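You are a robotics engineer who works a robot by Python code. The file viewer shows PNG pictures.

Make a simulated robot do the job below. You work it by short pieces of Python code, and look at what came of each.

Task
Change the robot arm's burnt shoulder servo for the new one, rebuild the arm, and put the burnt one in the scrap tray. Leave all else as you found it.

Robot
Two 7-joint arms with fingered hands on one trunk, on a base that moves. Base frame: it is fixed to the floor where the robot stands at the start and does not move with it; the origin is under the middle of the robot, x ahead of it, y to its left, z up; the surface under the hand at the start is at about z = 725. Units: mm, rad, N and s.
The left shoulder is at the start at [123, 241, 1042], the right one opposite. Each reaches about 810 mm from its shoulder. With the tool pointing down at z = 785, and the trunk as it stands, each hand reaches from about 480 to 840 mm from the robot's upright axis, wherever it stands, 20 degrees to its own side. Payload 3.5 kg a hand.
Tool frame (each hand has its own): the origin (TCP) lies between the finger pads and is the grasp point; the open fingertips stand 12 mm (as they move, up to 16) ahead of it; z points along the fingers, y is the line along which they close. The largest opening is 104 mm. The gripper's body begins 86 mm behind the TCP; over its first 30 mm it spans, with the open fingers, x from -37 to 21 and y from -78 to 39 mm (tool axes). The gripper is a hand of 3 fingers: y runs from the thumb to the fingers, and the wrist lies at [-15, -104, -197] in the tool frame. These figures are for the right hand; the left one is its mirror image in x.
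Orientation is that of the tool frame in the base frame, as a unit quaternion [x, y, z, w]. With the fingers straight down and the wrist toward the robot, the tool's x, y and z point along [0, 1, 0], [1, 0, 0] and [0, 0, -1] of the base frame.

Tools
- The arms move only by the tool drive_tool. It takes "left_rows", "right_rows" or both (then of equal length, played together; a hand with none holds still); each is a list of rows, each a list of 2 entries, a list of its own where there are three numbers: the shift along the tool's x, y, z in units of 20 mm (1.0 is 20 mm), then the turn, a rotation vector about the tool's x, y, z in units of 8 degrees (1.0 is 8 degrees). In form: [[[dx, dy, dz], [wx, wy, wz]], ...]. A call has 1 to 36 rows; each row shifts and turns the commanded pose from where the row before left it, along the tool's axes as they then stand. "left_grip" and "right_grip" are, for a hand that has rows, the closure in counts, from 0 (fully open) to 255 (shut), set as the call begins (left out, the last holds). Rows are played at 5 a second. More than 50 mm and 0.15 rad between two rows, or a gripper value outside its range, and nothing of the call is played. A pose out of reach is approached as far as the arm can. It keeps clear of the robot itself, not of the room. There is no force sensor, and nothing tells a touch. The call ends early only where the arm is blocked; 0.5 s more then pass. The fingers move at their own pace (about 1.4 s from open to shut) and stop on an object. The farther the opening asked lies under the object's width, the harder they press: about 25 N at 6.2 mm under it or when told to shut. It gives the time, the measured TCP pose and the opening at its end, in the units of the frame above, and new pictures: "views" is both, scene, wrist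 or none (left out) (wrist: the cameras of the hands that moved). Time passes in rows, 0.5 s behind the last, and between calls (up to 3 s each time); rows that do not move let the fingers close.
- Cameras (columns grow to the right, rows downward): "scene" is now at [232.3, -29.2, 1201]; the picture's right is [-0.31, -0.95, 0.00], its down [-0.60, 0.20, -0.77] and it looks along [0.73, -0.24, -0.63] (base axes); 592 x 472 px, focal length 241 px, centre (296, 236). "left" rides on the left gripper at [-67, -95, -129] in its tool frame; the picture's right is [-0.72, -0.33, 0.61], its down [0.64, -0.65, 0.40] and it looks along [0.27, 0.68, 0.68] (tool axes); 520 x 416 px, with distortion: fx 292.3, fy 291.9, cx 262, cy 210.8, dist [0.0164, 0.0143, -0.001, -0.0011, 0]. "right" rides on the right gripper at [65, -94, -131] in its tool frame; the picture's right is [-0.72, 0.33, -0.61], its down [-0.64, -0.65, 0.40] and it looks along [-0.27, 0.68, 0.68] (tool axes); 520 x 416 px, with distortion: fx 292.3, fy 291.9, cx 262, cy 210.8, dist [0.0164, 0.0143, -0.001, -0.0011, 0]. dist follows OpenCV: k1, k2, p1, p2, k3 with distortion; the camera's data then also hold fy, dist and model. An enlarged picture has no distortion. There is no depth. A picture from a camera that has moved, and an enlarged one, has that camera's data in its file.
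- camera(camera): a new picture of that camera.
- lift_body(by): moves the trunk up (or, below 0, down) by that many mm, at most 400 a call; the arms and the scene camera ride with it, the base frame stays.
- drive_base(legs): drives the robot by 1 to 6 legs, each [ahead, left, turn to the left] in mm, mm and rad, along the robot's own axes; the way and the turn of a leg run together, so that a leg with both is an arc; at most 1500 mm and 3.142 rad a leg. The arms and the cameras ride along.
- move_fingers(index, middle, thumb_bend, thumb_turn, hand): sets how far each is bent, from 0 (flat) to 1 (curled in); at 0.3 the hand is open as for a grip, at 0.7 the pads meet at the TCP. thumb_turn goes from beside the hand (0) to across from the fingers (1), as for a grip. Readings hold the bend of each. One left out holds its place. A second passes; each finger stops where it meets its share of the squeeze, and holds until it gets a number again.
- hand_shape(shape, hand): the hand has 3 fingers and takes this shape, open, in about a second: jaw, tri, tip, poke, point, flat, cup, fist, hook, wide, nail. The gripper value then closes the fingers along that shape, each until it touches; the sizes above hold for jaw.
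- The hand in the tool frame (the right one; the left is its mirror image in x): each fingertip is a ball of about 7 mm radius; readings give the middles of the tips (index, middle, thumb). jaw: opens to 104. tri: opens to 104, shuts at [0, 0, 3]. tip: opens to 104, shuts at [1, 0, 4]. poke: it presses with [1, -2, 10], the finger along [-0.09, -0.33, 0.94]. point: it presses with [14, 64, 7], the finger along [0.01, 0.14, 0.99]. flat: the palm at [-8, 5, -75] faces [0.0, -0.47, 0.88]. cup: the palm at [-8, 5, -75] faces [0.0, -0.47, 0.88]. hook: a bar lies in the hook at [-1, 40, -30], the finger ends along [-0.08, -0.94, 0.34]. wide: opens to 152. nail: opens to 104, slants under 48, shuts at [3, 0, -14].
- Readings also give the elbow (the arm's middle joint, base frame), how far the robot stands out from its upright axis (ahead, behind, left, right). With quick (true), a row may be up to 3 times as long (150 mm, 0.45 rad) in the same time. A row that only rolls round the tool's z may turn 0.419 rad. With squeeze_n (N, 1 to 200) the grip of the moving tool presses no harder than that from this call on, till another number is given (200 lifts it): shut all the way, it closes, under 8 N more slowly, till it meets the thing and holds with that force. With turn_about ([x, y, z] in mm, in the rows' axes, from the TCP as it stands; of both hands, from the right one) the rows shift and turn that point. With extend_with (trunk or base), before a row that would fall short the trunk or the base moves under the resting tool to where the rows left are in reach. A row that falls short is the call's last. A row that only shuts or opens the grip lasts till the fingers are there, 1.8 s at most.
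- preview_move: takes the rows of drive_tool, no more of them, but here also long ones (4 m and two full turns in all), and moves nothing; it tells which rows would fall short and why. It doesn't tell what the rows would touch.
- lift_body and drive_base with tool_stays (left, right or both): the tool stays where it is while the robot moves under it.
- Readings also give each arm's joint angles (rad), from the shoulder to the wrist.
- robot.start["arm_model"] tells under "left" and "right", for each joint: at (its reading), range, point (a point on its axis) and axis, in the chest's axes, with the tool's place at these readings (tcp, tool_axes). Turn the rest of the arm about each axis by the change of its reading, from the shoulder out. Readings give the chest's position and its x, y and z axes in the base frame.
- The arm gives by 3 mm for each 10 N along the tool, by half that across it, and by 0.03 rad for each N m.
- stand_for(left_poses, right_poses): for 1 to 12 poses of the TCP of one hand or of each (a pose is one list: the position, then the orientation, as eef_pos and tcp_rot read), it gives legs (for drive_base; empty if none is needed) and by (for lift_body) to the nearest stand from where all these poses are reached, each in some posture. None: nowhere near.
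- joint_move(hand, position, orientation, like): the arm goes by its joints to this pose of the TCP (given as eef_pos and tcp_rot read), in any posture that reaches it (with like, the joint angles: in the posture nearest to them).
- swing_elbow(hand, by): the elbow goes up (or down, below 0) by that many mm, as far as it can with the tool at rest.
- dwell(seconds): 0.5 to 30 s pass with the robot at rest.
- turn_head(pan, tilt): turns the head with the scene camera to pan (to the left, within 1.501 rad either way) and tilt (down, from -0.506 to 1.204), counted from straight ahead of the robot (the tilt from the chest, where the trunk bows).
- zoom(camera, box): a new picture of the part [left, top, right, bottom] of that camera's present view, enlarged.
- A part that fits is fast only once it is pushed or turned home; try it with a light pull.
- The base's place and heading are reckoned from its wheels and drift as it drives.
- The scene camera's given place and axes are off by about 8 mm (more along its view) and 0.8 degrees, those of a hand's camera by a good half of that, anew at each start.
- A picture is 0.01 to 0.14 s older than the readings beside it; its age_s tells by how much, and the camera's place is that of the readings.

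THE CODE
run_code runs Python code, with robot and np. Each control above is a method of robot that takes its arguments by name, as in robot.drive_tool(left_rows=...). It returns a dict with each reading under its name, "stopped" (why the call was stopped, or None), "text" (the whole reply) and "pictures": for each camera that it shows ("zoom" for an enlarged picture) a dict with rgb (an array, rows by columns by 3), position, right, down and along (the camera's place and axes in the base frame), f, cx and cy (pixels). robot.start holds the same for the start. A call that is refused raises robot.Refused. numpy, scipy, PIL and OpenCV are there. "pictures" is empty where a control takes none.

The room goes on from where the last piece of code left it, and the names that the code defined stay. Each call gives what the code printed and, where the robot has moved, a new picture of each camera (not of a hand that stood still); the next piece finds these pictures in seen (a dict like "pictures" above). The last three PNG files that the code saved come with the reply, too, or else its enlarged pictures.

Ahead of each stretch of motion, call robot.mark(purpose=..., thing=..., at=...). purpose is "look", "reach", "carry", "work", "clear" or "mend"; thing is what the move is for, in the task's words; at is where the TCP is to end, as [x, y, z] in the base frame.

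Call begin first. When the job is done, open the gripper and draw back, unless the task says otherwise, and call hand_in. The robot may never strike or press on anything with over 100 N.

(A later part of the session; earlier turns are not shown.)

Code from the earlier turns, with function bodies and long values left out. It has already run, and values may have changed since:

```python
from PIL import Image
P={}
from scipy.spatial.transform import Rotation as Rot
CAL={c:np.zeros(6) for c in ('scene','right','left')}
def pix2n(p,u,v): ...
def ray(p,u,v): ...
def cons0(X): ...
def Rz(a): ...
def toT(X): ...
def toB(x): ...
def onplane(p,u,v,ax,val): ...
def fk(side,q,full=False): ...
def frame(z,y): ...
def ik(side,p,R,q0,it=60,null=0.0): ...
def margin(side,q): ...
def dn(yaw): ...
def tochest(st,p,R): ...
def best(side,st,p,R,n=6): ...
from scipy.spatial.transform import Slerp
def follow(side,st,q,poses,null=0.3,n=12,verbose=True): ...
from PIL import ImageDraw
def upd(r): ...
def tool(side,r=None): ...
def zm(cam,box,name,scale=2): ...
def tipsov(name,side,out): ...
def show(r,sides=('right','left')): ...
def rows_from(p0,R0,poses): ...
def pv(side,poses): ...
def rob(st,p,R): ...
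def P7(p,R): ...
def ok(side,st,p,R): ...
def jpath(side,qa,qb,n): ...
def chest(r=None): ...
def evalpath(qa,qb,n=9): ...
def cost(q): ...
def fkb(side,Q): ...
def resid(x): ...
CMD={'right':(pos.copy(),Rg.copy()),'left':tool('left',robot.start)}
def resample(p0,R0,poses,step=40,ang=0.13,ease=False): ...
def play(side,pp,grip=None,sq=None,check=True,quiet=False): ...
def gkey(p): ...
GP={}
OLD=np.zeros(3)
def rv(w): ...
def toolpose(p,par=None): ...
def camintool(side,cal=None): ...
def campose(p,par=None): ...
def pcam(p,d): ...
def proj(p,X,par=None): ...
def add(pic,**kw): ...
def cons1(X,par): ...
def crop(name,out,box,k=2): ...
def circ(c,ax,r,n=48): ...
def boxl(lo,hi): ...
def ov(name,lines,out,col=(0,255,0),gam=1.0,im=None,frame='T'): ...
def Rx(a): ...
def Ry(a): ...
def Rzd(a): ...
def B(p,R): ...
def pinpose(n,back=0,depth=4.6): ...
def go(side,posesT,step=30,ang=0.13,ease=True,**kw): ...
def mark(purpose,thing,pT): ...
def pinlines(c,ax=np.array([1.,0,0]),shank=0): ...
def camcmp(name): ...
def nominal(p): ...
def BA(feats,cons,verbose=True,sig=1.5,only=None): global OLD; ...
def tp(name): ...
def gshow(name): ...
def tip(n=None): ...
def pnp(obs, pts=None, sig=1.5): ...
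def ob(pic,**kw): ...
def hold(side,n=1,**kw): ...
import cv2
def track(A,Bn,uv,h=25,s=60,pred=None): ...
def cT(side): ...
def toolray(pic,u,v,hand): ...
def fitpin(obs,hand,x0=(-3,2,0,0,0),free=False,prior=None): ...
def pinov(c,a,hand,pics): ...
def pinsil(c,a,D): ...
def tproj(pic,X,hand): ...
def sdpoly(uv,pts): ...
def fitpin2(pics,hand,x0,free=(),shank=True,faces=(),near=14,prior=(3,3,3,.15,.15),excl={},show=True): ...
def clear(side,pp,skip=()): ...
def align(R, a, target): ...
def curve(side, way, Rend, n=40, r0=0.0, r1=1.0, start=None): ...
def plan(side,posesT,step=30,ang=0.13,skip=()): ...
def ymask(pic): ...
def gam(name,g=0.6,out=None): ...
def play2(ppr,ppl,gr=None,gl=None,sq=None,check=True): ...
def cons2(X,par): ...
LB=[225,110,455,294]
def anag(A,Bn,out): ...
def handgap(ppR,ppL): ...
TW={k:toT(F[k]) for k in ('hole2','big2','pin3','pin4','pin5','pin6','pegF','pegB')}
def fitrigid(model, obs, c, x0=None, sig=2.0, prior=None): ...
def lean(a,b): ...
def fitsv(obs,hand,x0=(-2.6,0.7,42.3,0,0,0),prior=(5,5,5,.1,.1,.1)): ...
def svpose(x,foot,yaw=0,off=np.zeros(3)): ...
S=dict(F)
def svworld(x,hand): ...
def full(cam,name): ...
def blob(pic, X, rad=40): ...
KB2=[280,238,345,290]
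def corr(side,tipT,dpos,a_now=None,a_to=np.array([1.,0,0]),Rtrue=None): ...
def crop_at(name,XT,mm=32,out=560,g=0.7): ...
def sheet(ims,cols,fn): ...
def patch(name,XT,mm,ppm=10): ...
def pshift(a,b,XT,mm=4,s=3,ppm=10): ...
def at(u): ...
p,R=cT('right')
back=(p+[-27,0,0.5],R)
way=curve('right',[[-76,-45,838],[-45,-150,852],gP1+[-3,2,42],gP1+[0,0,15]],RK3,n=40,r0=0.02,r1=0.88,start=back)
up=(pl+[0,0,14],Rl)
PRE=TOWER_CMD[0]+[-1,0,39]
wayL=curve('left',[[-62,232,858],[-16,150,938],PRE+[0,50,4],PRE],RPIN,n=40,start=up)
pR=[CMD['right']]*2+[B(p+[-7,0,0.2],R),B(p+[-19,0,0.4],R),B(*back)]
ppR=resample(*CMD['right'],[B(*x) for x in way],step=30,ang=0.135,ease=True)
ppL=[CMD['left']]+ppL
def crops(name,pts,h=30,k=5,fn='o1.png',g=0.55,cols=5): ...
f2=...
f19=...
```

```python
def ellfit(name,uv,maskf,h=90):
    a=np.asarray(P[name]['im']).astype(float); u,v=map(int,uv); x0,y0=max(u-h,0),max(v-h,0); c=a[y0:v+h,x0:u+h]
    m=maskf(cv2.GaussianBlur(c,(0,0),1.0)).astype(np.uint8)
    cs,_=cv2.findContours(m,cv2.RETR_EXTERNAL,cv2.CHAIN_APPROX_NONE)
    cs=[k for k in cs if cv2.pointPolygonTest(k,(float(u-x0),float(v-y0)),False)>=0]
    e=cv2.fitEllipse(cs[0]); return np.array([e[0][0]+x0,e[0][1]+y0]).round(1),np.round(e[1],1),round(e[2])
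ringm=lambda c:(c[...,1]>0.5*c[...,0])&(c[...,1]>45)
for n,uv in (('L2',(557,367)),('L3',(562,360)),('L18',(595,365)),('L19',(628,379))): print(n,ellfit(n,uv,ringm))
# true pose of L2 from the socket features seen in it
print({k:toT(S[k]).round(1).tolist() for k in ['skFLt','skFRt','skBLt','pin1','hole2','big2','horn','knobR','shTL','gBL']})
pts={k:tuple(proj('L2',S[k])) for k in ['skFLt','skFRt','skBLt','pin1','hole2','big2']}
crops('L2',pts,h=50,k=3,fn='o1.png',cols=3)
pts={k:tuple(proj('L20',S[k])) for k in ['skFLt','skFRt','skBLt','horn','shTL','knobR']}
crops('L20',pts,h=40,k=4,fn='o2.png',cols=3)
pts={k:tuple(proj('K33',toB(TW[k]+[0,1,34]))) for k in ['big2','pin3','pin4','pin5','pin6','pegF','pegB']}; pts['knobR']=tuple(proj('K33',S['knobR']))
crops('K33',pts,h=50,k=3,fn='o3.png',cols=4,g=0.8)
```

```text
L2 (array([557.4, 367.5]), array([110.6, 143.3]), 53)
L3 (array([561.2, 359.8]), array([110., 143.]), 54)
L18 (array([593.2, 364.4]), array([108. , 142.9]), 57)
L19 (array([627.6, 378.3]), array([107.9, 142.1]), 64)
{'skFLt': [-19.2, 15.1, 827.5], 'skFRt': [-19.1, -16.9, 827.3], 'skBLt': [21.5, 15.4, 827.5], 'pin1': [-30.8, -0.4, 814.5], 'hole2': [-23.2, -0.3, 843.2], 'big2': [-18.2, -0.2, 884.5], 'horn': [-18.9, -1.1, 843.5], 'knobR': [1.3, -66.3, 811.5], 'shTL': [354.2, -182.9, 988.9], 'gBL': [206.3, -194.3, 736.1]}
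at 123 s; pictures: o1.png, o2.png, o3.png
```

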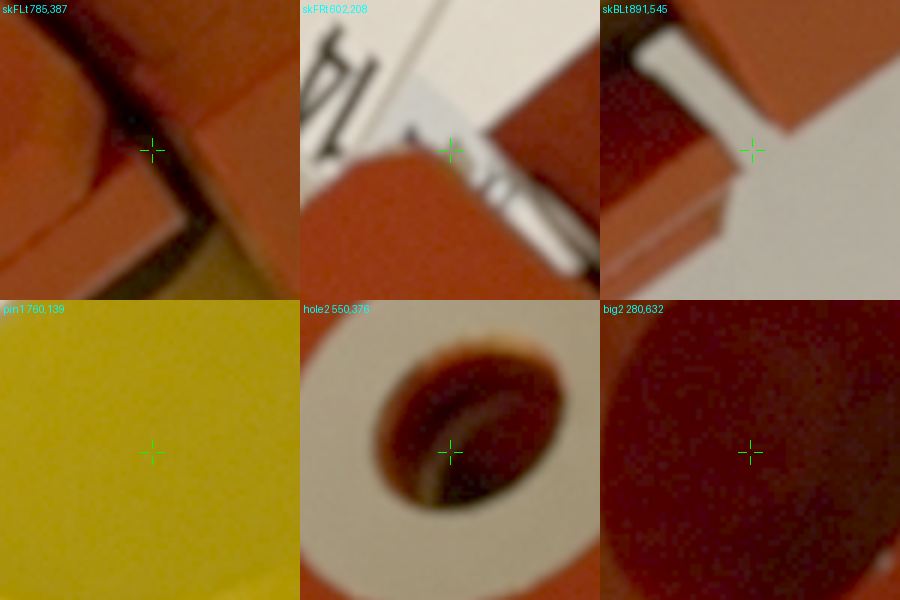

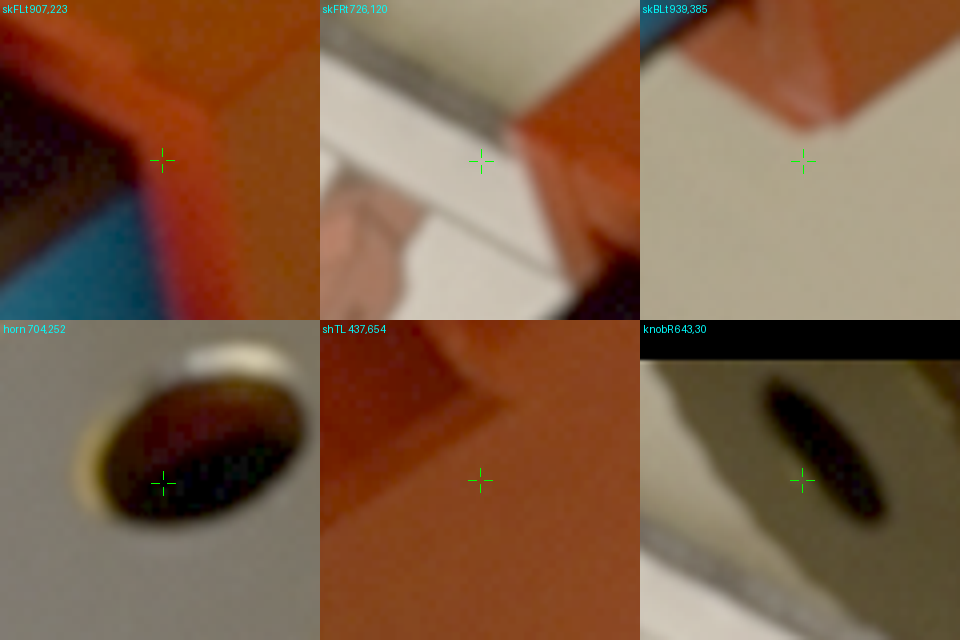

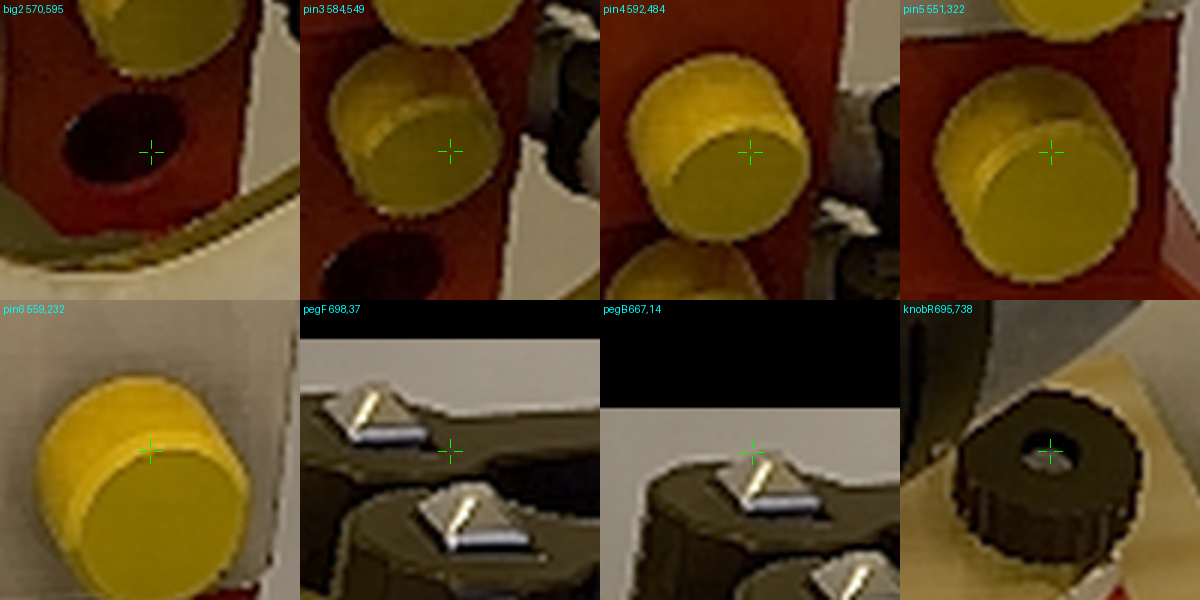

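```python
pnp(ob('L2',skFLt=(798.5,380.8),skFRt=(613.2,201.8),skBLt=(903.2,539.5),pin1=(771,127),hole2=(557.4,367.5),big2=(288,624)),pts=S)
pnp(ob('L20',skFLt=(917.8,209.5),skFRt=(733.5,112),skBLt=(948,376),horn=(712.3,241.5),knobR=(648.8,22)),pts=S)
pnp(ob('K33',knobR=(694.2,738)),pts=S)
a2=dict(ring=(557.4,367.5),big=(288,624),cTR=(301.5,442.5),cBR1=(569.5,213.5),cBR2=(595.5,205.5),flBL=(797.5,409.5),inT=(505.5,631.5),bTL=(605.5,766),notch=(594.5,758),bBL=(887,551),bBL2=(881,572.5))
a19=dict(ring=(627.6,378.3),big=(332,618),cTR=(356.2,440),cBR1=(640.5,230.5),cBR2=(667.5,228),flBL=(860.5,432.5),inT=(559.5,635.5),bTL=(627.5,786),notch=(615.5,778),bBL=(920,589),bBL2=(910,610))
FM={}
for k in ['ring','cTR','cBR1','cBR2']: FM[k]=onplane('L2',*a2[k],0,-23.2)
FM['big']=onplane('L2',*a2['big'],0,-18.2)
W=FM['ring'][1]-FM['cBR1'][1]; print('half width',W, FM['ring'][1]-FM['cTR'][1])
for k in ['flBL','inT','bTL','notch','bBL','bBL2']: FM[k]=onplane('L2',*a2[k],1,FM['ring'][1]+W+0.3)
for k,v in FM.items(): print(k,v.round(1))
M=dict(TW,**FM); cF=np.array([1,-0.7,829.])
oL=[('L19',k,*uv) for k,uv in a19.items()]
oK=ob('K33',big2=(561.2,590.2),pin3=(576.8,552.5),pin4=(586.8,494.8),pin5=(552.8,340.5),pin6=(562.8,257.2),pegF=(704.8,52.2),pegB=(672.5,16.8))
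x0=np.array([0,0,34,0,0,0.])
xa=fitrigid(M,oL,cF,x0,sig=1.5); xb=fitrigid(M,oK,cF,x0,sig=1.5); xc=fitrigid(M,oL+oK,cF,x0,sig=1.5)
```

```text
pnp res [2.7, 2.6, 1.4, 3.1, 2.8, 2.1]
L2 tool [-2.85, -0.75, 905.88] z [1.0, 0.002, -0.001] y [0.002, -1.0, 0.001] corr [0.22, -0.21, 1.3] [-0.03, -0.0, -0.04]
pnp res [1.4, 2.3, 0.2, 0.6, 0.2]
L20 tool [-2.84, 1.91, 944.79] z [1.0, 0.002, -0.001] y [0.002, -1.0, -0.0] corr [0.31, 0.18, 1.58] [0.02, -0.0, -0.02]
pnp res [0.1]
K33 tool [-375.09, 108.44, 1197.3] z [0.73, -0.177, -0.66] y [-0.642, 0.155, -0.751] corr [-0.03, -0.07, 0.0] [-0.01, 0.0, -0.01]
half width 15.112230788783748 15.090196113573285
ring [-23.2  -0.6 843.4]
cTR [-23.2 -15.7 870.7]
cBR1 [-23.2 -15.7 831.8]
cBR2 [-23.2 -14.2 829.4]
big [-18.2  -0.5 884.3]
flBL [-14.1  14.8 829. ]
inT [-14.2  14.8 864.8]
bTL [ 26.7  14.8 871.4]
notch [ 22.9  14.8 871.3]
bBL [ 23.3  14.8 829.4]
bBL2 [ 27.1  14.8 831.3]
shift [7.69, 5.11, 36.69] deg [0.83, -4.98, 1.03] sd [0.39, 0.22, 0.07] [0.23, 0.22, 0.24] res [1.9, 1.7, 0.8, 1.1, 2.8, 1.7, 1.6, 1.8, 1.9, 1.0, 0.3]
shift [8.68, 4.41, 36.57] deg [-0.08, -5.86, 2.27] sd [1.06, 0.8, 0.73] [0.21, 0.37, 0.59] res [0.5, 0.5, 1.1, 1.8, 0.3, 1.6, 1.0]
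shift [7.83, 4.98, 36.75] deg [0.27, -5.56, 1.25] sd [0.37, 0.23, 0.08] [0.15, 0.17, 0.28] res [2.2, 2.1, 0.9, 0.8, 3.2, 3.3, 1.3, 3.8, 2.5, 1.9, 1.6, 1.8, 1.2, 1.4, 2.7, 3.0, 3.5, 2.8]
at 123 s; pictures: none, as the robot has not moved
```

```python
def tower_cmd(x,hand,dz,dxy=(0,0),k=1.0):
    t,Rt=tp(hand); c,Rc=cT('left'); Rr=rv(x[3:]).T
    tn=Rr@(t-cF-x[:3])+cF+[dxy[0],dxy[1],dz]
    return tn-(t-c),Rr@Rc
tgt=tower_cmd(xc,'L20',30.5,(-0.3,0.2)); print(tgt[0],tgt[1].round(3).tolist())
c,Rc=cT('left')
mark('carry','upper arm (back onto the new shoulder servo)',tgt[0])
sl=Slerp([0,1],Rot.from_matrix([Rc,tgt[1]]))
pp=[B(c+(tgt[0]-c)*[a,a,b],sl(a).as_matrix()) for a,b in ((0.25,0.1),(0.6,0.35),(0.88,0.7),(1,1))]
play('left',pp)
zm('left',LB,'L21'); zm('scene',[230,110,390,294],'K34'); zm('left',[200,60,520,316],'L22')
```

```text
[ -4.46  -5.13 939.52] [[0.097, -0.022, 0.995], [0.004, -1.0, -0.022], [0.995, 0.006, -0.097]]
t 124.4 stopped None base [295.7, 389.7, -0.515] chest [386.5, 339.0, 1046.1]
left T [ -3.99  -2.07 939.6 ] z [0.996, -0.022, -0.092] y [-0.021, -1.0, 0.009] w 23.1 tips [[-7.5, 18.5, 4.1], [11.0, 18.2, 3.8], [-0.7, -21.0, 3.2]] 
   q [1.801, 0.208, -1.742, 1.904, -0.115, -1.124, 0.201] elbow [-163.75  378.76 1017.4 ]
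   rows 4 meas-cmd (T axes) [0.47, 3.06, 0.08] deg [-0.22, -0.27, 0.05]
at 125 s; pictures: scene, left, L21.png, K34.png, L22.png
```

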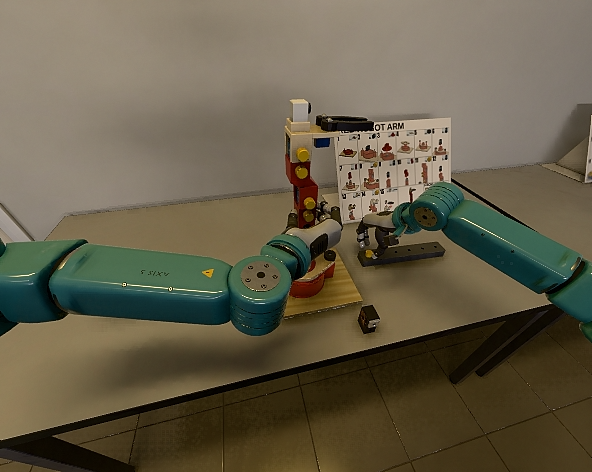

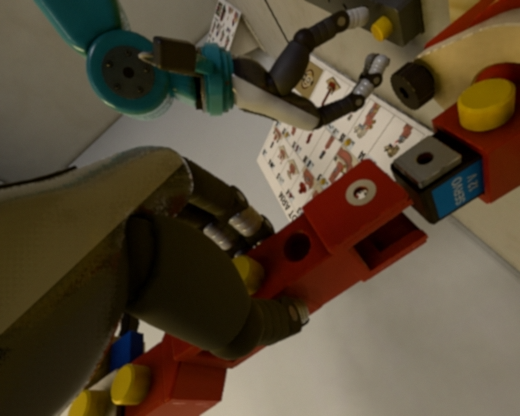

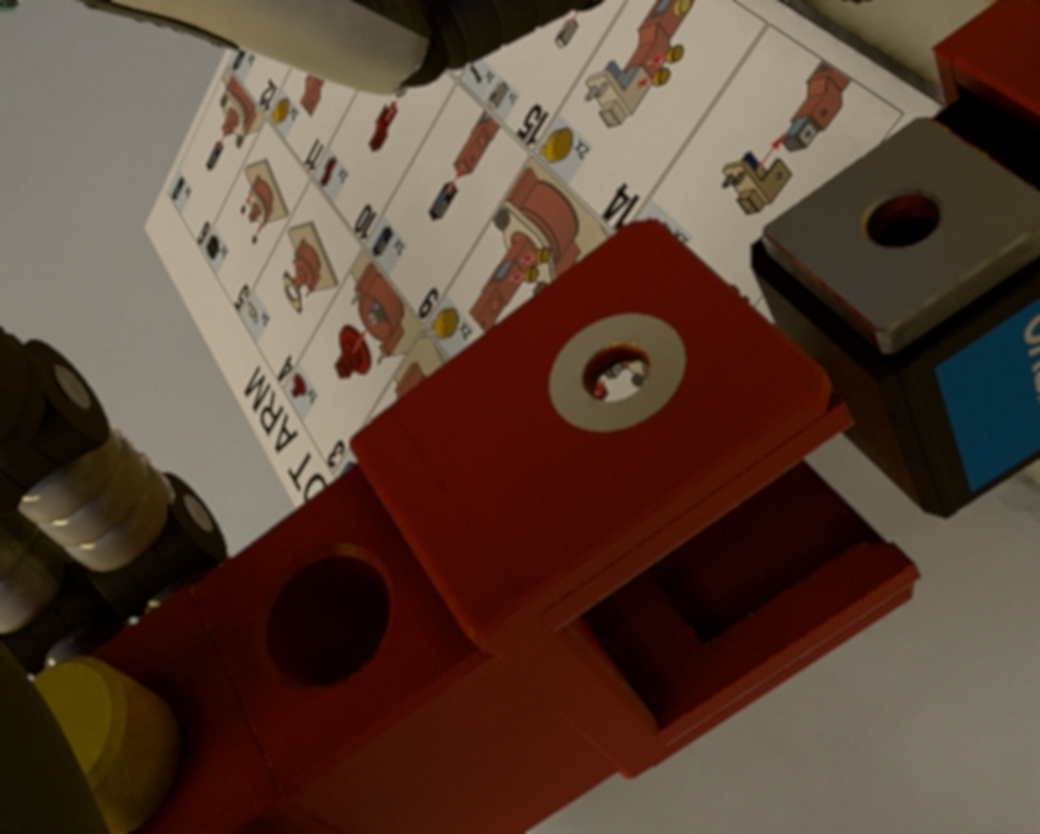

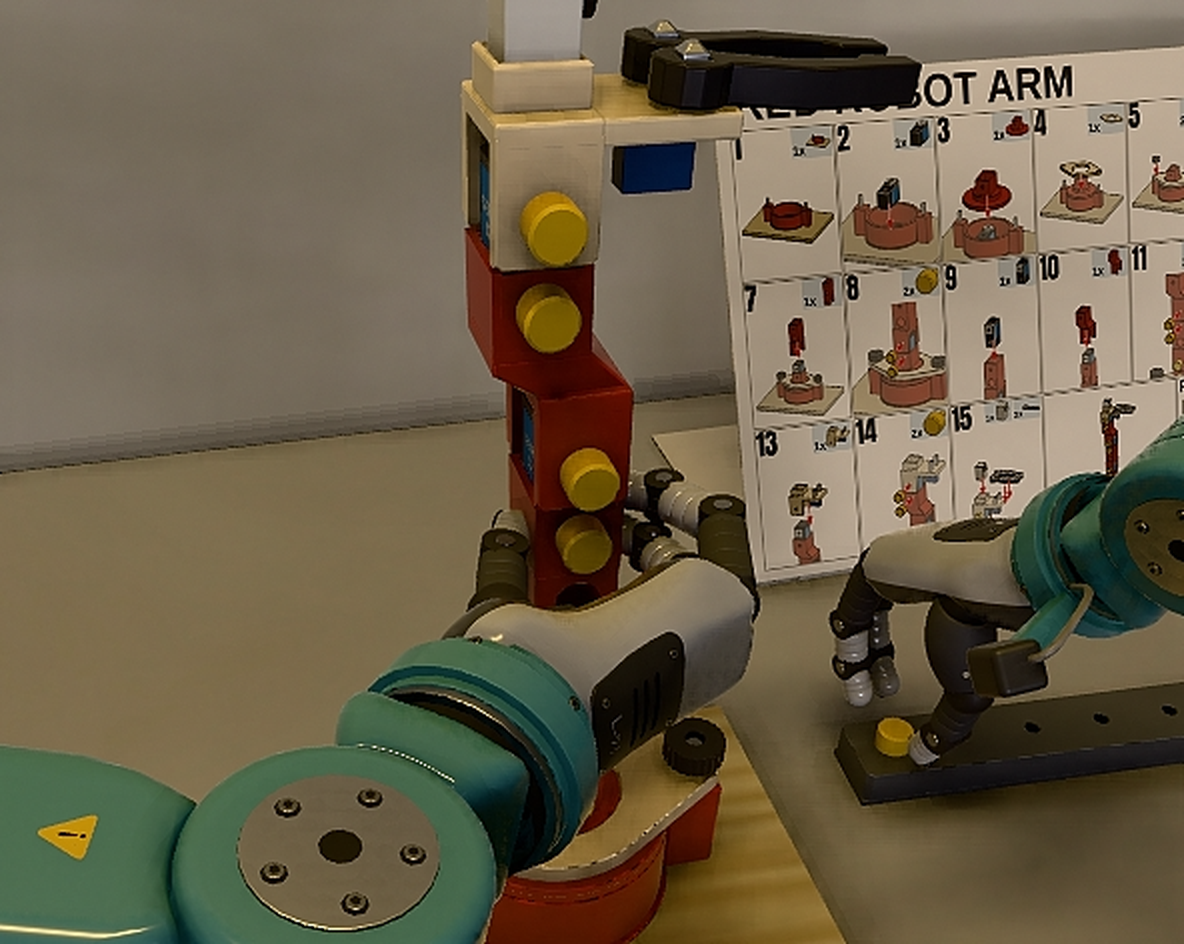

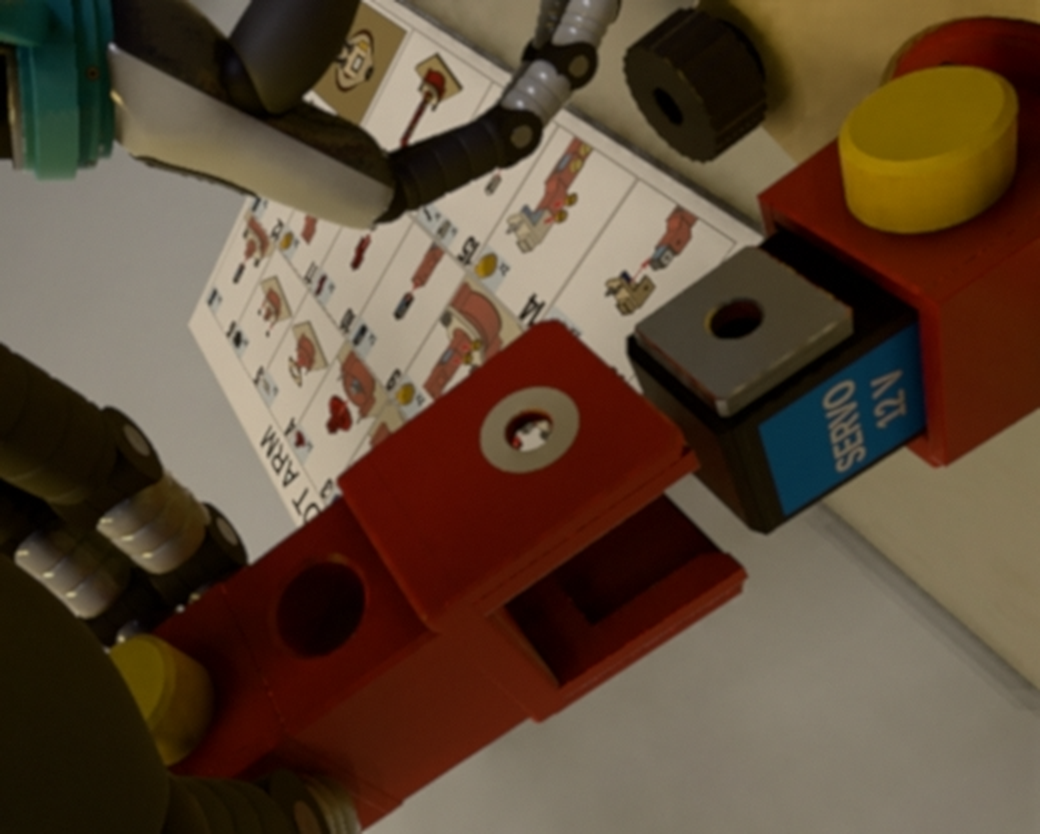

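```python
print(ellfit('L21',(617,372),ringm))
a21={}
for k,uv in a19.items():
    d,q=track('L19','L21',uv,14,16); a21[k]=tuple(np.array(uv)+d); print(k,d,q,end='; ')
crops('L21',a21,fn='o1.png',cols=6,h=25)
s22=dict(skFLt=(935,301),skFRt=(758,196),skBLt=(946,463),horn=(735,317),knobR=(668,104),pin1=(927,115))
crops('L22',s22,fn='o2.png',cols=6,h=25)
k34=dict(pin3=(585,550),pin4=(594,486),pin5=(553,324),pin6=(557,235),pegF=(693,39),pegB=(662,20),knobR=(694,738))
crops('K34',k34,h=40,k=3,fn='o3.png',cols=7,g=0.8)
```

```text
(array([616.6, 371.9]), array([109.1, 143. ]), 61)
ring [-8.7 -4.5] 0.86; big [16 16] 0.36; cTR [-7.6  3.2] 0.7; cBR1 [  5.7 -11.9] 0.59; cBR2 [-10.5  -9.2] 0.87; flBL [16.   0.8] 0.19; inT [-6.7 -3.9] 0.92; bTL [ 2.2 -6.9] 1.0; notch [ 2.5 -7. ] 1.0; bBL [  0.8 -12.2] 1.0; bBL2 [  1.3 -11.9] 1.0;
at 125 s; pictures: o1.png, o2.png, o3.png
```

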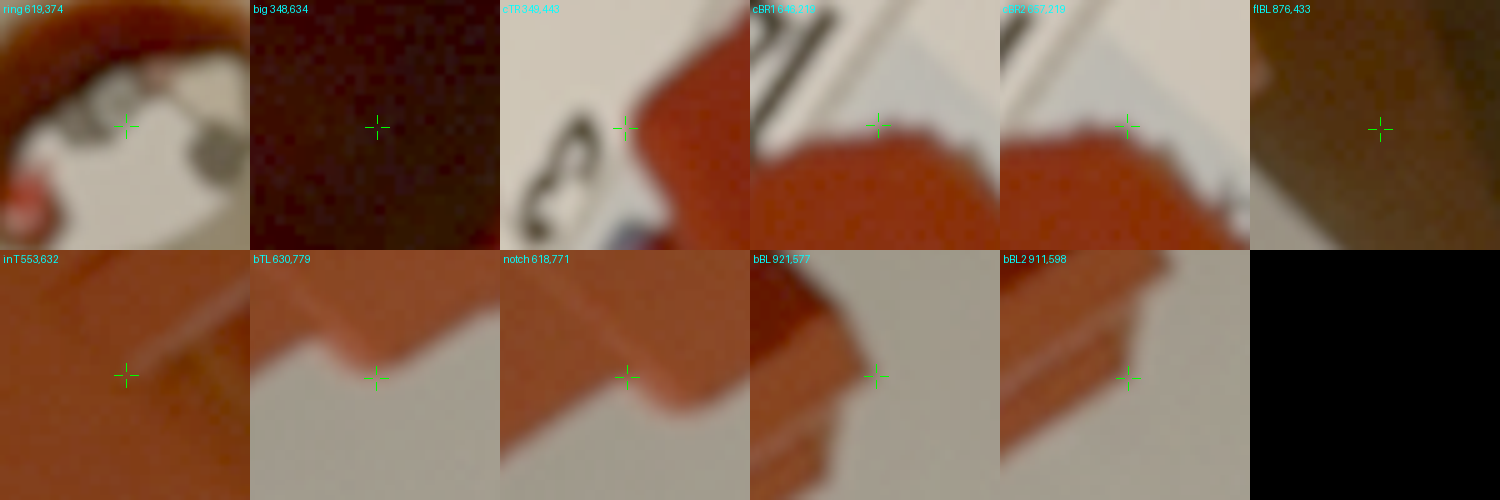

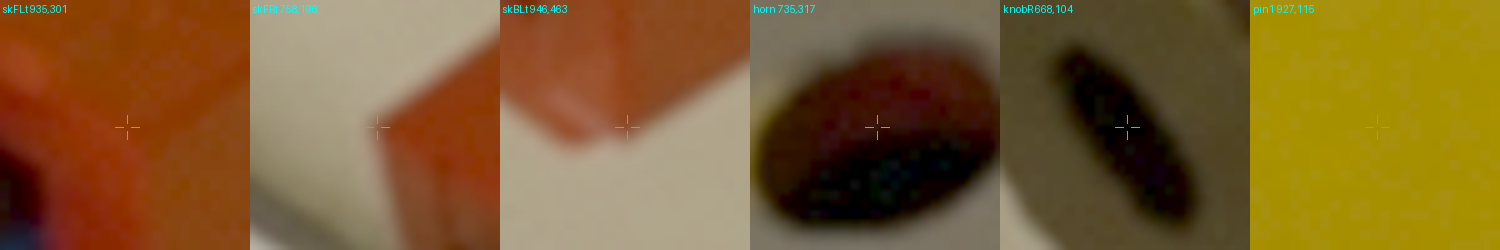

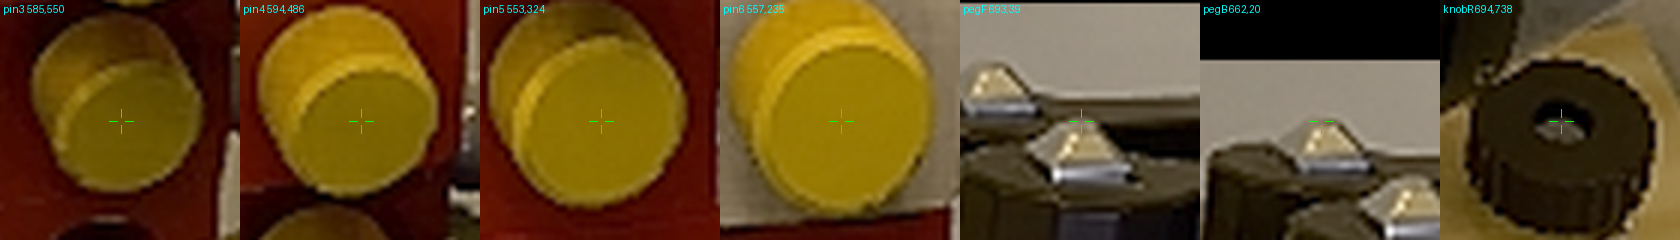

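```python
a21.update(ring=(616.6,371.9),big=(327,619),cTR=(349.3,441.3),cBR1=(631,223),cBR2=(656.5,219),flBL=(853.5,423),inT=(553.5,631))
pnp(ob('L22',skFLt=(936,301.5),skFRt=(756.5,195.5),skBLt=(946,466.5),horn=(734.5,317.5),knobR=(667.5,105.5),pin1=(927,115)),pts=S)
pnp(ob('K34',knobR=(694.3,738)),pts=S)
oL=[('L21',k,*uv) for k,uv in a21.items()]
oK=ob('K34',pin3=(587.3,553),pin4=(595,489.3),pin5=(554,324.3),pin6=(558,236),pegF=(692,40.5),pegB=(662,21.5))
x0=np.array([0,0,30,0,0,0.])
xa=fitrigid(M,oL,cF,x0,sig=1.5); xb=fitrigid(M,oK,cF,x0,sig=1.5); xc=fitrigid(M,oL+oK,cF,x0,sig=1.5)
# servo features against the socket
for nm,uv in dict(hTL=(727,411),hTR=(634,331),hBL=(851,313),hBR=(757,247)).items(): print(nm,onplane('L22',*uv,0,-18.9).round(1))
print('sv back top-left',onplane('L22',765,535,2,853.5).round(1))
```

```text
pnp res [1.5, 2.8, 1.3, 0.7, 1.6, 2.8]
L22 tool [-3.08, -3.28, 940.06] z [0.995, -0.023, -0.093] y [-0.022, -1.0, 0.009] corr [0.2, -0.81, 0.61] [0.02, -0.0, -0.05]
pnp res [0.1]
K34 tool [-375.05, 108.37, 1197.29] z [0.73, -0.177, -0.66] y [-0.642, 0.155, -0.751] corr [-0.03, -0.05, -0.01] [-0.0, 0.0, -0.0]
shift [-1.66, -1.25, 31.05] deg [0.11, 1.74, -0.49] sd [0.38, 0.23, 0.07] [0.22, 0.2, 0.24] res [0.7, 2.4, 2.7, 1.6, 1.9, 1.1, 1.5, 1.4, 1.7, 1.1, 0.2]
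shift [-2.7, -0.92, 31.43] deg [-0.44, 1.46, 0.65] sd [1.85, 1.24, 0.58] [0.31, 0.54, 0.74] res [0.8, 1.4, 2.5, 1.1, 0.8, 0.4]
shift [-1.54, -1.39, 31.11] deg [-0.36, 1.44, -0.3] sd [0.35, 0.22, 0.07] [0.13, 0.15, 0.24] res [0.5, 2.8, 1.9, 2.5, 2.1, 1.9, 0.8, 3.1, 2.8, 1.7, 0.5, 0.6, 2.5, 2.5, 1.7, 2.3, 2.4]
hTL [-18.9  10.8 853.7]
hTR [-18.9  -9.5 853.7]
hBL [-18.9   9.1 834.1]
hBR [-18.9  -8.8 833.7]
sv back top-left [ 20.5   9.5 853.5]
at 125 s; pictures: none, as the robot has not moved
```

```python
xx=xc.copy(); xx[3]*=0.5; xx[4]-=np.radians(0.4); xx[5]*=0.5
tgt=tower_cmd(xx,'L22',26.3,(-0.1,0.25)); print(tgt[0],tgt[1].round(3).tolist())
c,Rc=cT('left')
sl=Slerp([0,1],Rot.from_matrix([Rc,tgt[1]]))
pp=[B(c+(tgt[0]-c)*[a,a,b],sl(a).as_matrix()) for a,b in ((0.6,0.4),(1,1))]
play('left',pp)
zm('left',LB,'L23'); zm('scene',[230,110,390,294],'K35'); zm('left',[200,60,520,316],'L24')
print(ellfit('L23',(617,372),ringm))
a23={}
for k in ['cTR','inT','bTL','notch','bBL','bBL2','cBR2']:
    d,q=track('L21','L23',a21[k],14,16); a23[k]=tuple(np.array(a21[k])+d); print(k,d,q,end='; ')
s22=dict(skFLt=(936,301.5),skFRt=(756.5,195.5),skBLt=(946,466.5),horn=(734.5,317.5),knobR=(667.5,105.5))
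s24={}
for k,uv in s22.items():
    d,q=track('L22','L24',uv,22,45); s24[k]=tuple(np.array(uv)+d); print(k,d,q,end='; ')
k34=dict(pin3=(587.3,553),pin4=(595,489.3),pin5=(554,324.3),pin6=(558,236),pegF=(692,40.5),pegB=(662,21.5),knobR=(694.3,738)); k35={}
for k,uv in k34.items():
    d,q=track('K34','K35',uv,20 if k[:3]=='peg' else 36,25); k35[k]=tuple(np.array(uv)+d); print(k,d,q,end='; ')
```

```text
[ -4.46  -3.76 934.65] [[0.079, -0.019, 0.997], [0.001, -1.0, -0.019], [0.997, 0.002, -0.079]]
t 125.4 stopped None base [295.7, 389.7, -0.515] chest [386.5, 339.0, 1046.1]
left T [ -3.75  -1.63 935.1 ] z [0.996, -0.021, -0.083] y [-0.021, -1.0, 0.004] w 23.1 tips [[-7.5, 18.5, 4.1], [11.0, 18.2, 3.8], [-0.7, -21.0, 3.2]] 
   q [1.791, 0.208, -1.752, 1.904, -0.136, -1.127, 0.201] elbow [-160.42  381.59 1019.3 ]
   rows 2 meas-cmd (T axes) [0.71, 2.12, 0.45] deg [-0.12, 0.24, -0.09]
(array([615., 373.]), array([108.8, 143.4]), 61)
cTR [-1.3  0.4] 0.89; inT [-3.3  1.8] 0.92; bTL [2.2 1.8] 1.0; notch [1.7 1.6] 1.0; bBL [5.  2.5] 1.0; bBL2 [5.6 1.7] 1.0; cBR2 [-1.5  0. ] 0.98; skFLt [-45.  15.] 0.94; skFRt [-17.8  -2.7] 0.88; skBLt [-37.6   8.8] 1.0; horn [-40.6  14.8] 0.98; knobR [-30.3  11.1] 0.94; pin3 [-3.  11.8] 0.94; pin4 [-1.5 12.7] 0.95; pin5 [ 2.2 14. ] 0.97; pin6 [ 3.8 15.3] 0.96; pegF [ 3.9 20. ] 0.98; pegB [ 3.6 19.8] 0.94; knobR [-0.   0.2] 0.84;
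at 126 s; pictures: scene, left, L23.png, K35.png, L24.png
```

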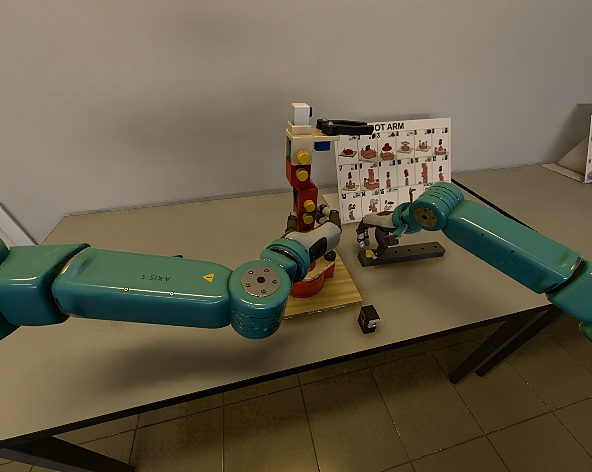

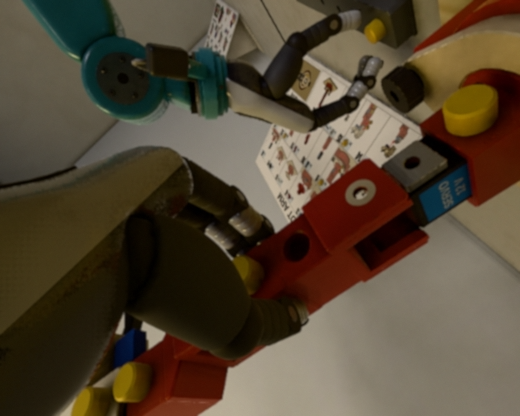

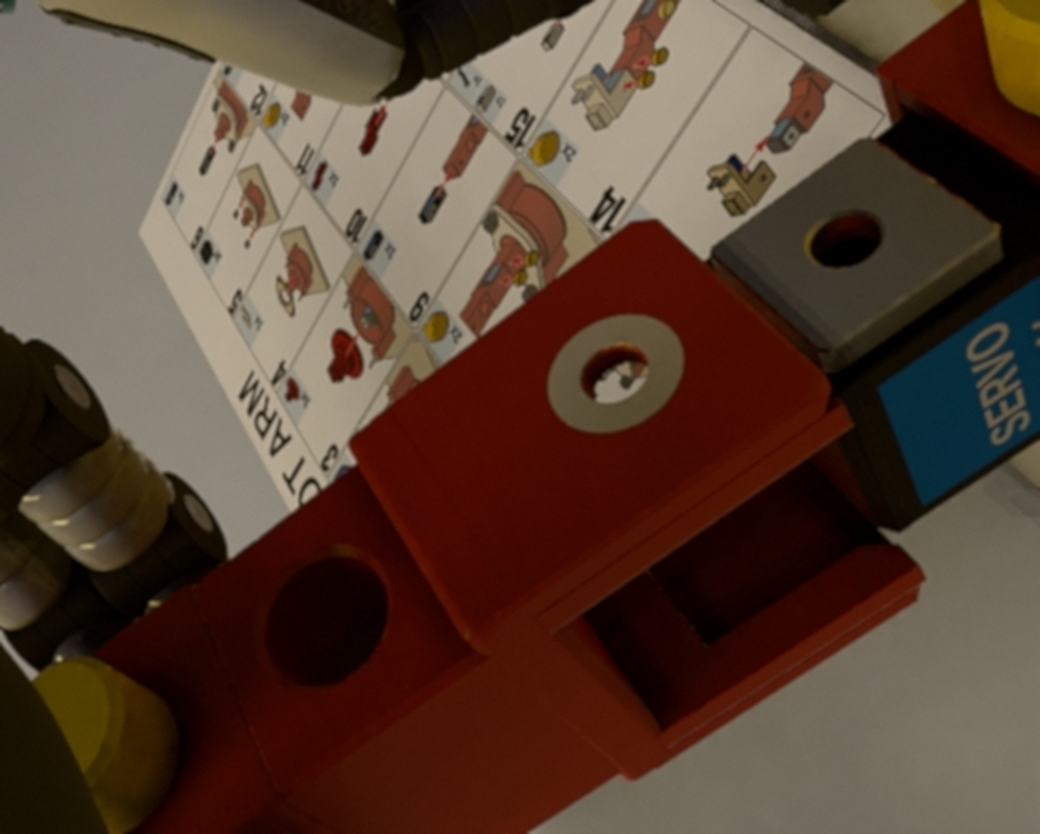

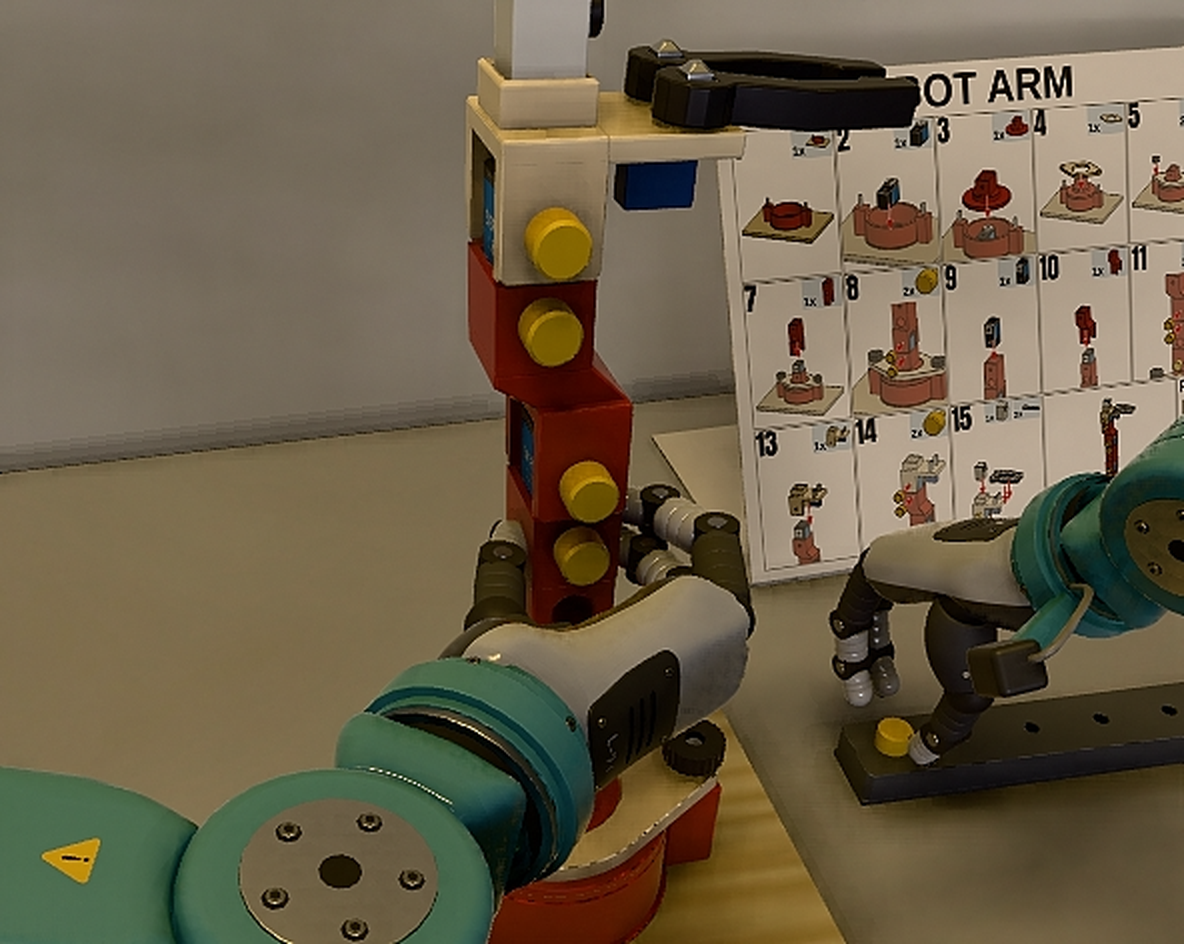

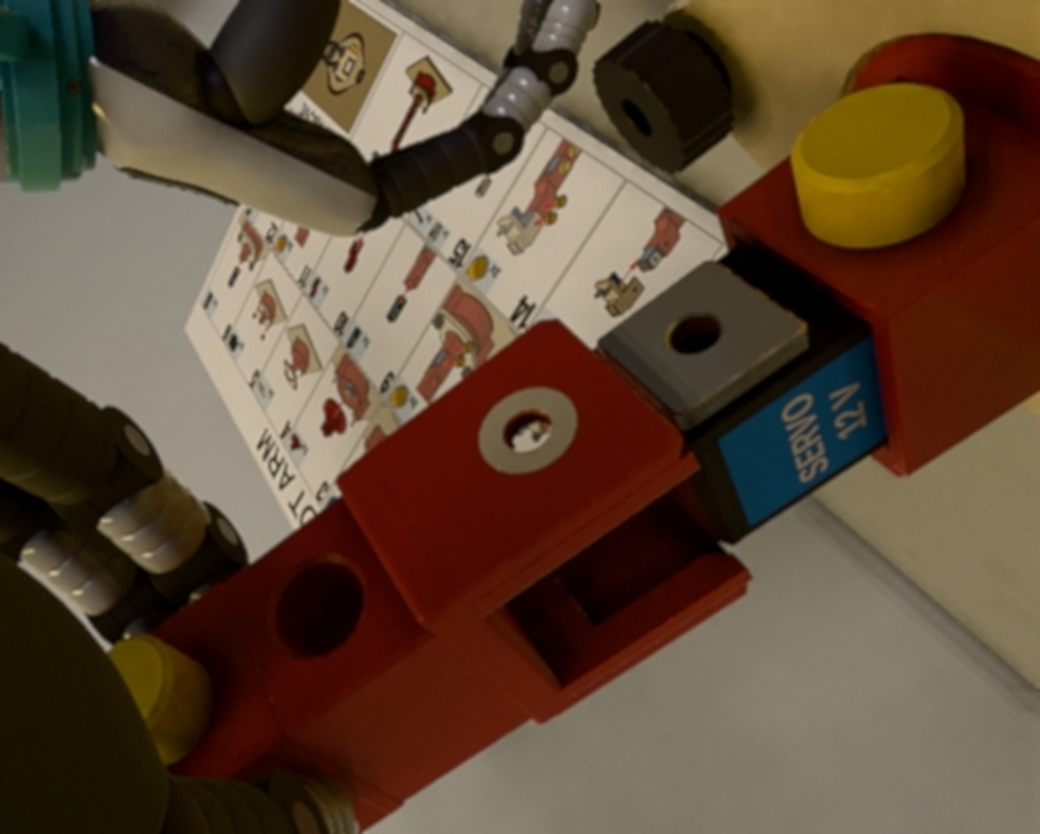

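```python
a23.update(ring=(615,373),big=(325.5,619.5),cBR1=(629.5,223),flBL=(852.5,424))
s24.update(skFLt=(888.5,316),skFRt=(717.5,211.5),pin1=(878,130.5))
crops('L24',s24,fn='o1.png',cols=6,h=25)
pnp([('L24',k,*uv) for k,uv in s24.items()],pts=S)
pnp(ob('K35',knobR=k35['knobR']),pts=S)
oL=[('L23',k,*uv) for k,uv in a23.items()]
oK=[('K35',k,*uv) for k,uv in k35.items() if k!='knobR']
x0=np.array([0,0,26,0,0,0.])
xa=fitrigid(M,oL,cF,x0,sig=1.5); xb=fitrigid(M,oK,cF,x0,sig=1.5); xc=fitrigid(M,oL+oK,cF,x0,sig=1.5)
zm('left',[370,140,450,250],'L25'); gam('L25',0.55)
```

```text
pnp res [2.0, 4.0, 0.6, 0.4, 1.4, 4.8]
L24 tool [-3.3, -2.26, 935.06] z [0.996, -0.022, -0.084] y [-0.022, -1.0, 0.003] corr [0.44, -0.52, 0.69] [0.03, 0.0, -0.03]
pnp res [0.1]
K35 tool [-375.09, 108.35, 1197.33] z [0.73, -0.177, -0.66] y [-0.641, 0.155, -0.751] corr [0.02, -0.03, 0.03] [-0.0, -0.0, -0.0]
shift [-1.88, 0.87, 26.09] deg [0.95, 1.9, 0.06] sd [0.36, 0.22, 0.07] [0.22, 0.21, 0.24] res [2.3, 1.3, 1.3, 2.0, 1.7, 0.2, 2.2, 1.6, 1.8, 1.1, 0.9]
shift [-3.04, 1.72, 26.44] deg [0.65, 1.64, 1.0] sd [1.92, 1.28, 0.63] [0.33, 0.55, 0.75] res [0.9, 1.5, 2.7, 1.2, 1.0, 0.5]
shift [-1.86, 0.83, 26.14] deg [0.57, 1.6, 0.18] sd [0.34, 0.22, 0.07] [0.11, 0.15, 0.24] res [1.8, 0.8, 2.9, 2.9, 1.9, 0.8, 2.2, 1.3, 2.0, 1.4, 1.7, 1.0, 2.6, 2.7, 1.6, 1.6, 1.5]
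at 126 s; pictures: o1.png, L25.png
```

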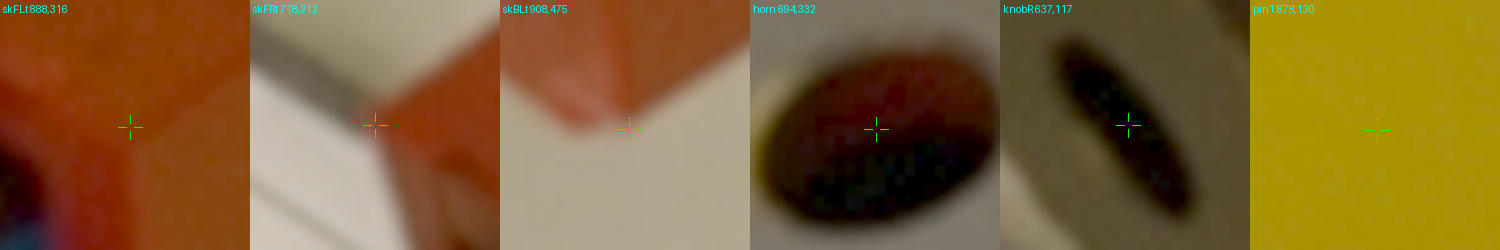

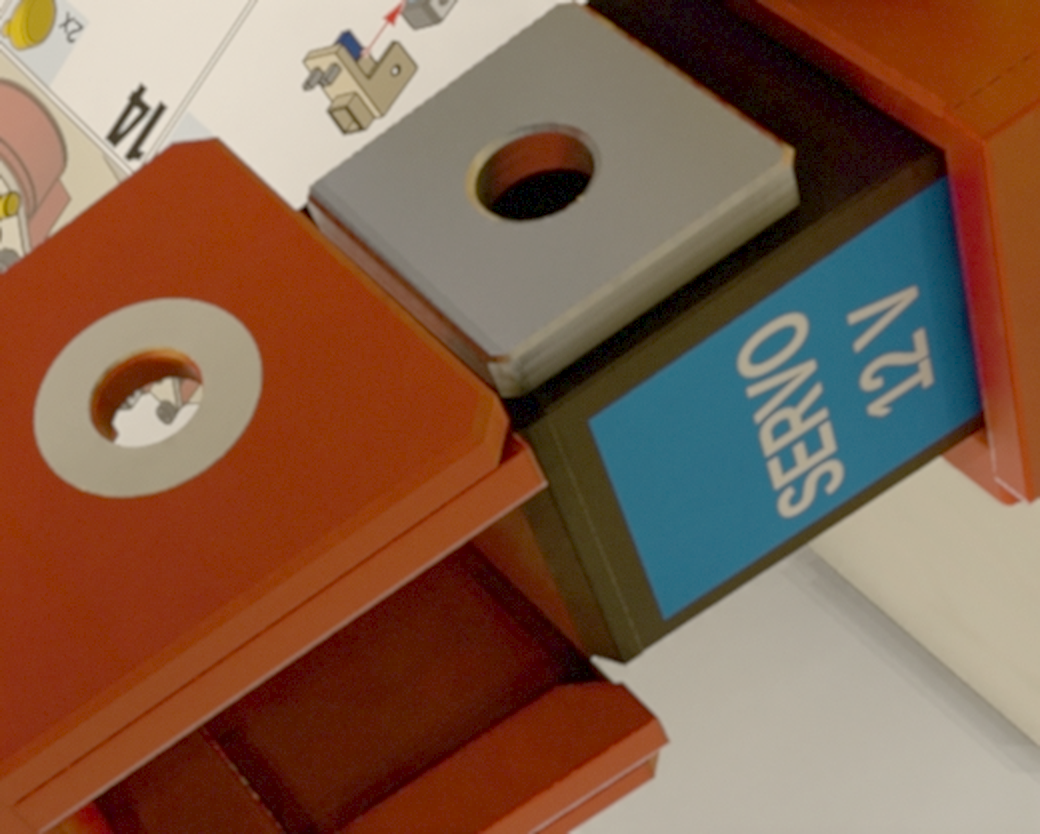

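```python
c,Rc=cT('left')
Rn=rv(np.radians([-0.45,-2.1,0]))@Rc
cn=c+[-0.1,-0.1,0]
pp=[B(cn+[0,0,0.2],Rn),B(cn+[0,0,-1.5],Rn),B(cn+[0,0,-4.2],Rn)]
play('left',pp)
def meas_tower(nL,nS,nK,prev,predS=None):
    zm('left',LB,nL); zm('scene',[230,110,390,294],nK); zm('left',[200,60,520,316],nS)
    pL,pS,pK,aL,aS,aK=prev; bL={}; bS={}; bK={}
    e=ellfit(nL,aL['ring'],ringm)[0]; bL['ring']=tuple(e); dr=e-np.array(aL['ring'])
    for k in ['cTR','inT','bTL','notch','bBL','bBL2']:
        if k in aL:
            d,q=track(pL,nL,aL[k],14,20)
            if q>0.85: bL[k]=tuple(np.array(aL[k])+d)
            print(k,d,q,end='; ')
    print('ring',dr)
    for k,uv in aS.items():
        if k=='pin1': continue
        pr=np.array(uv)+proj(nS,S[k])-pcam_nom(pS,S[k])
        d,q=track(pS,nS,uv,22,14,pred=pr)
        if q>0.85: bS[k]=tuple(np.array(uv)+d)
        print(k,d,q,end='; ')
    print()
    for k,uv in aK.items():
        d,q=track(pK,nK,uv,20 if k[:3]=='peg' else 36,70 if k!='knobR' else 6)
        if q>0.8: bK[k]=tuple(np.array(uv)+d)
        print(k,d,q,end='; ')
    print()
    return (nL,nS,nK,bL,bS,bK)
def pcam_nom(n,X): return proj(n,X,(CAL,{},OLD))
def fit_tower(m,dz):
    nL,nS,nK,bL,bS,bK=m
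    pnp([(nS,k,*uv) for k,uv in bS.items()],pts=S)
    if 'knobR' in bK: pnp(ob(nK,knobR=bK['knobR']),pts=S)
    oL=[(nL,k,*uv) for k,uv in bL.items()]; oK=[(nK,k,*uv) for k,uv in bK.items() if k!='knobR']
    return fitrigid(M,oL+oK,cF,np.array([0,0,dz,0,0,0.]),sig=1.5)
m0=('L23','L24','K35',a23,s24,k35)
m1=meas_tower('L26','L27','K36',m0); x1=fit_tower(m1,22)
zm('left',[370,140,450,250],'L28'); gam('L28',0.55)
```

```text
t 126.8 stopped None base [295.7, 389.7, -0.515] chest [386.4, 339.1, 1046.1]
left T [ -4.43  -3.27 931.2 ] z [0.999, -0.021, -0.041] y [-0.02, -1.0, 0.006] w 21.9 tips [[-7.5, 18.5, 4.1], [10.5, 19.1, 5.4], [0.2, -21.1, 3.1]] 
   q [1.768, 0.206, -1.768, 1.895, -0.209, -1.136, 0.208] elbow [-161.22  378.04 1008.1 ]
   rows 3 meas-cmd (T axes) [0.12, 0.59, 0.75] deg [0.17, -0.09, -0.06]
cTR [-8.2  3.2] 0.9; inT [-4.  -0.9] 0.94; bTL [-3.3 -3.8] 1.0; notch [-3.3 -3.4] 1.0; bBL [-6.6 -6.7] 1.0; bBL2 [-6.3 -7. ] 1.0; ring [-7.3 -1.7]
skFLt [-32.2   4.3] 0.97; skFRt [-20.   15.9] 0.75; skBLt [-17.1  -2.1] 1.0; horn [-32.5   6. ] 0.98; knobR [-20.1  -6.7] 0.84; 
pin3 [-1.6 10.9] 0.92; pin4 [-1.6 14.5] 0.93; pin5 [-2.1 19.5] 0.96; pin6 [-2.7 22.4] 0.92; pegF [-0.4 18.9] 0.69; pegB [ 0.1 14.3] 0.89; knobR [0.5 0.6] 0.75; 
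pnp res [1.6, 0.3, 1.2]
L27 tool [-3.32, -2.3, 931.41] z [0.999, -0.022, -0.042] y [-0.021, -1.0, 0.005] corr [0.79, 0.19, 0.44] [0.01, -0.01, -0.0]
shift [0.36, 0.16, 22.94] deg [-0.07, -0.51, -0.54] sd [0.43, 0.27, 0.08] [0.16, 0.15, 0.3] res [1.5, 5.5, 0.9, 2.7, 2.3, 1.8, 0.3, 0.8, 2.5, 2.8, 1.3, 2.5]
at 127 s; pictures: scene, left, K36.png, L27.png, L28.png
```

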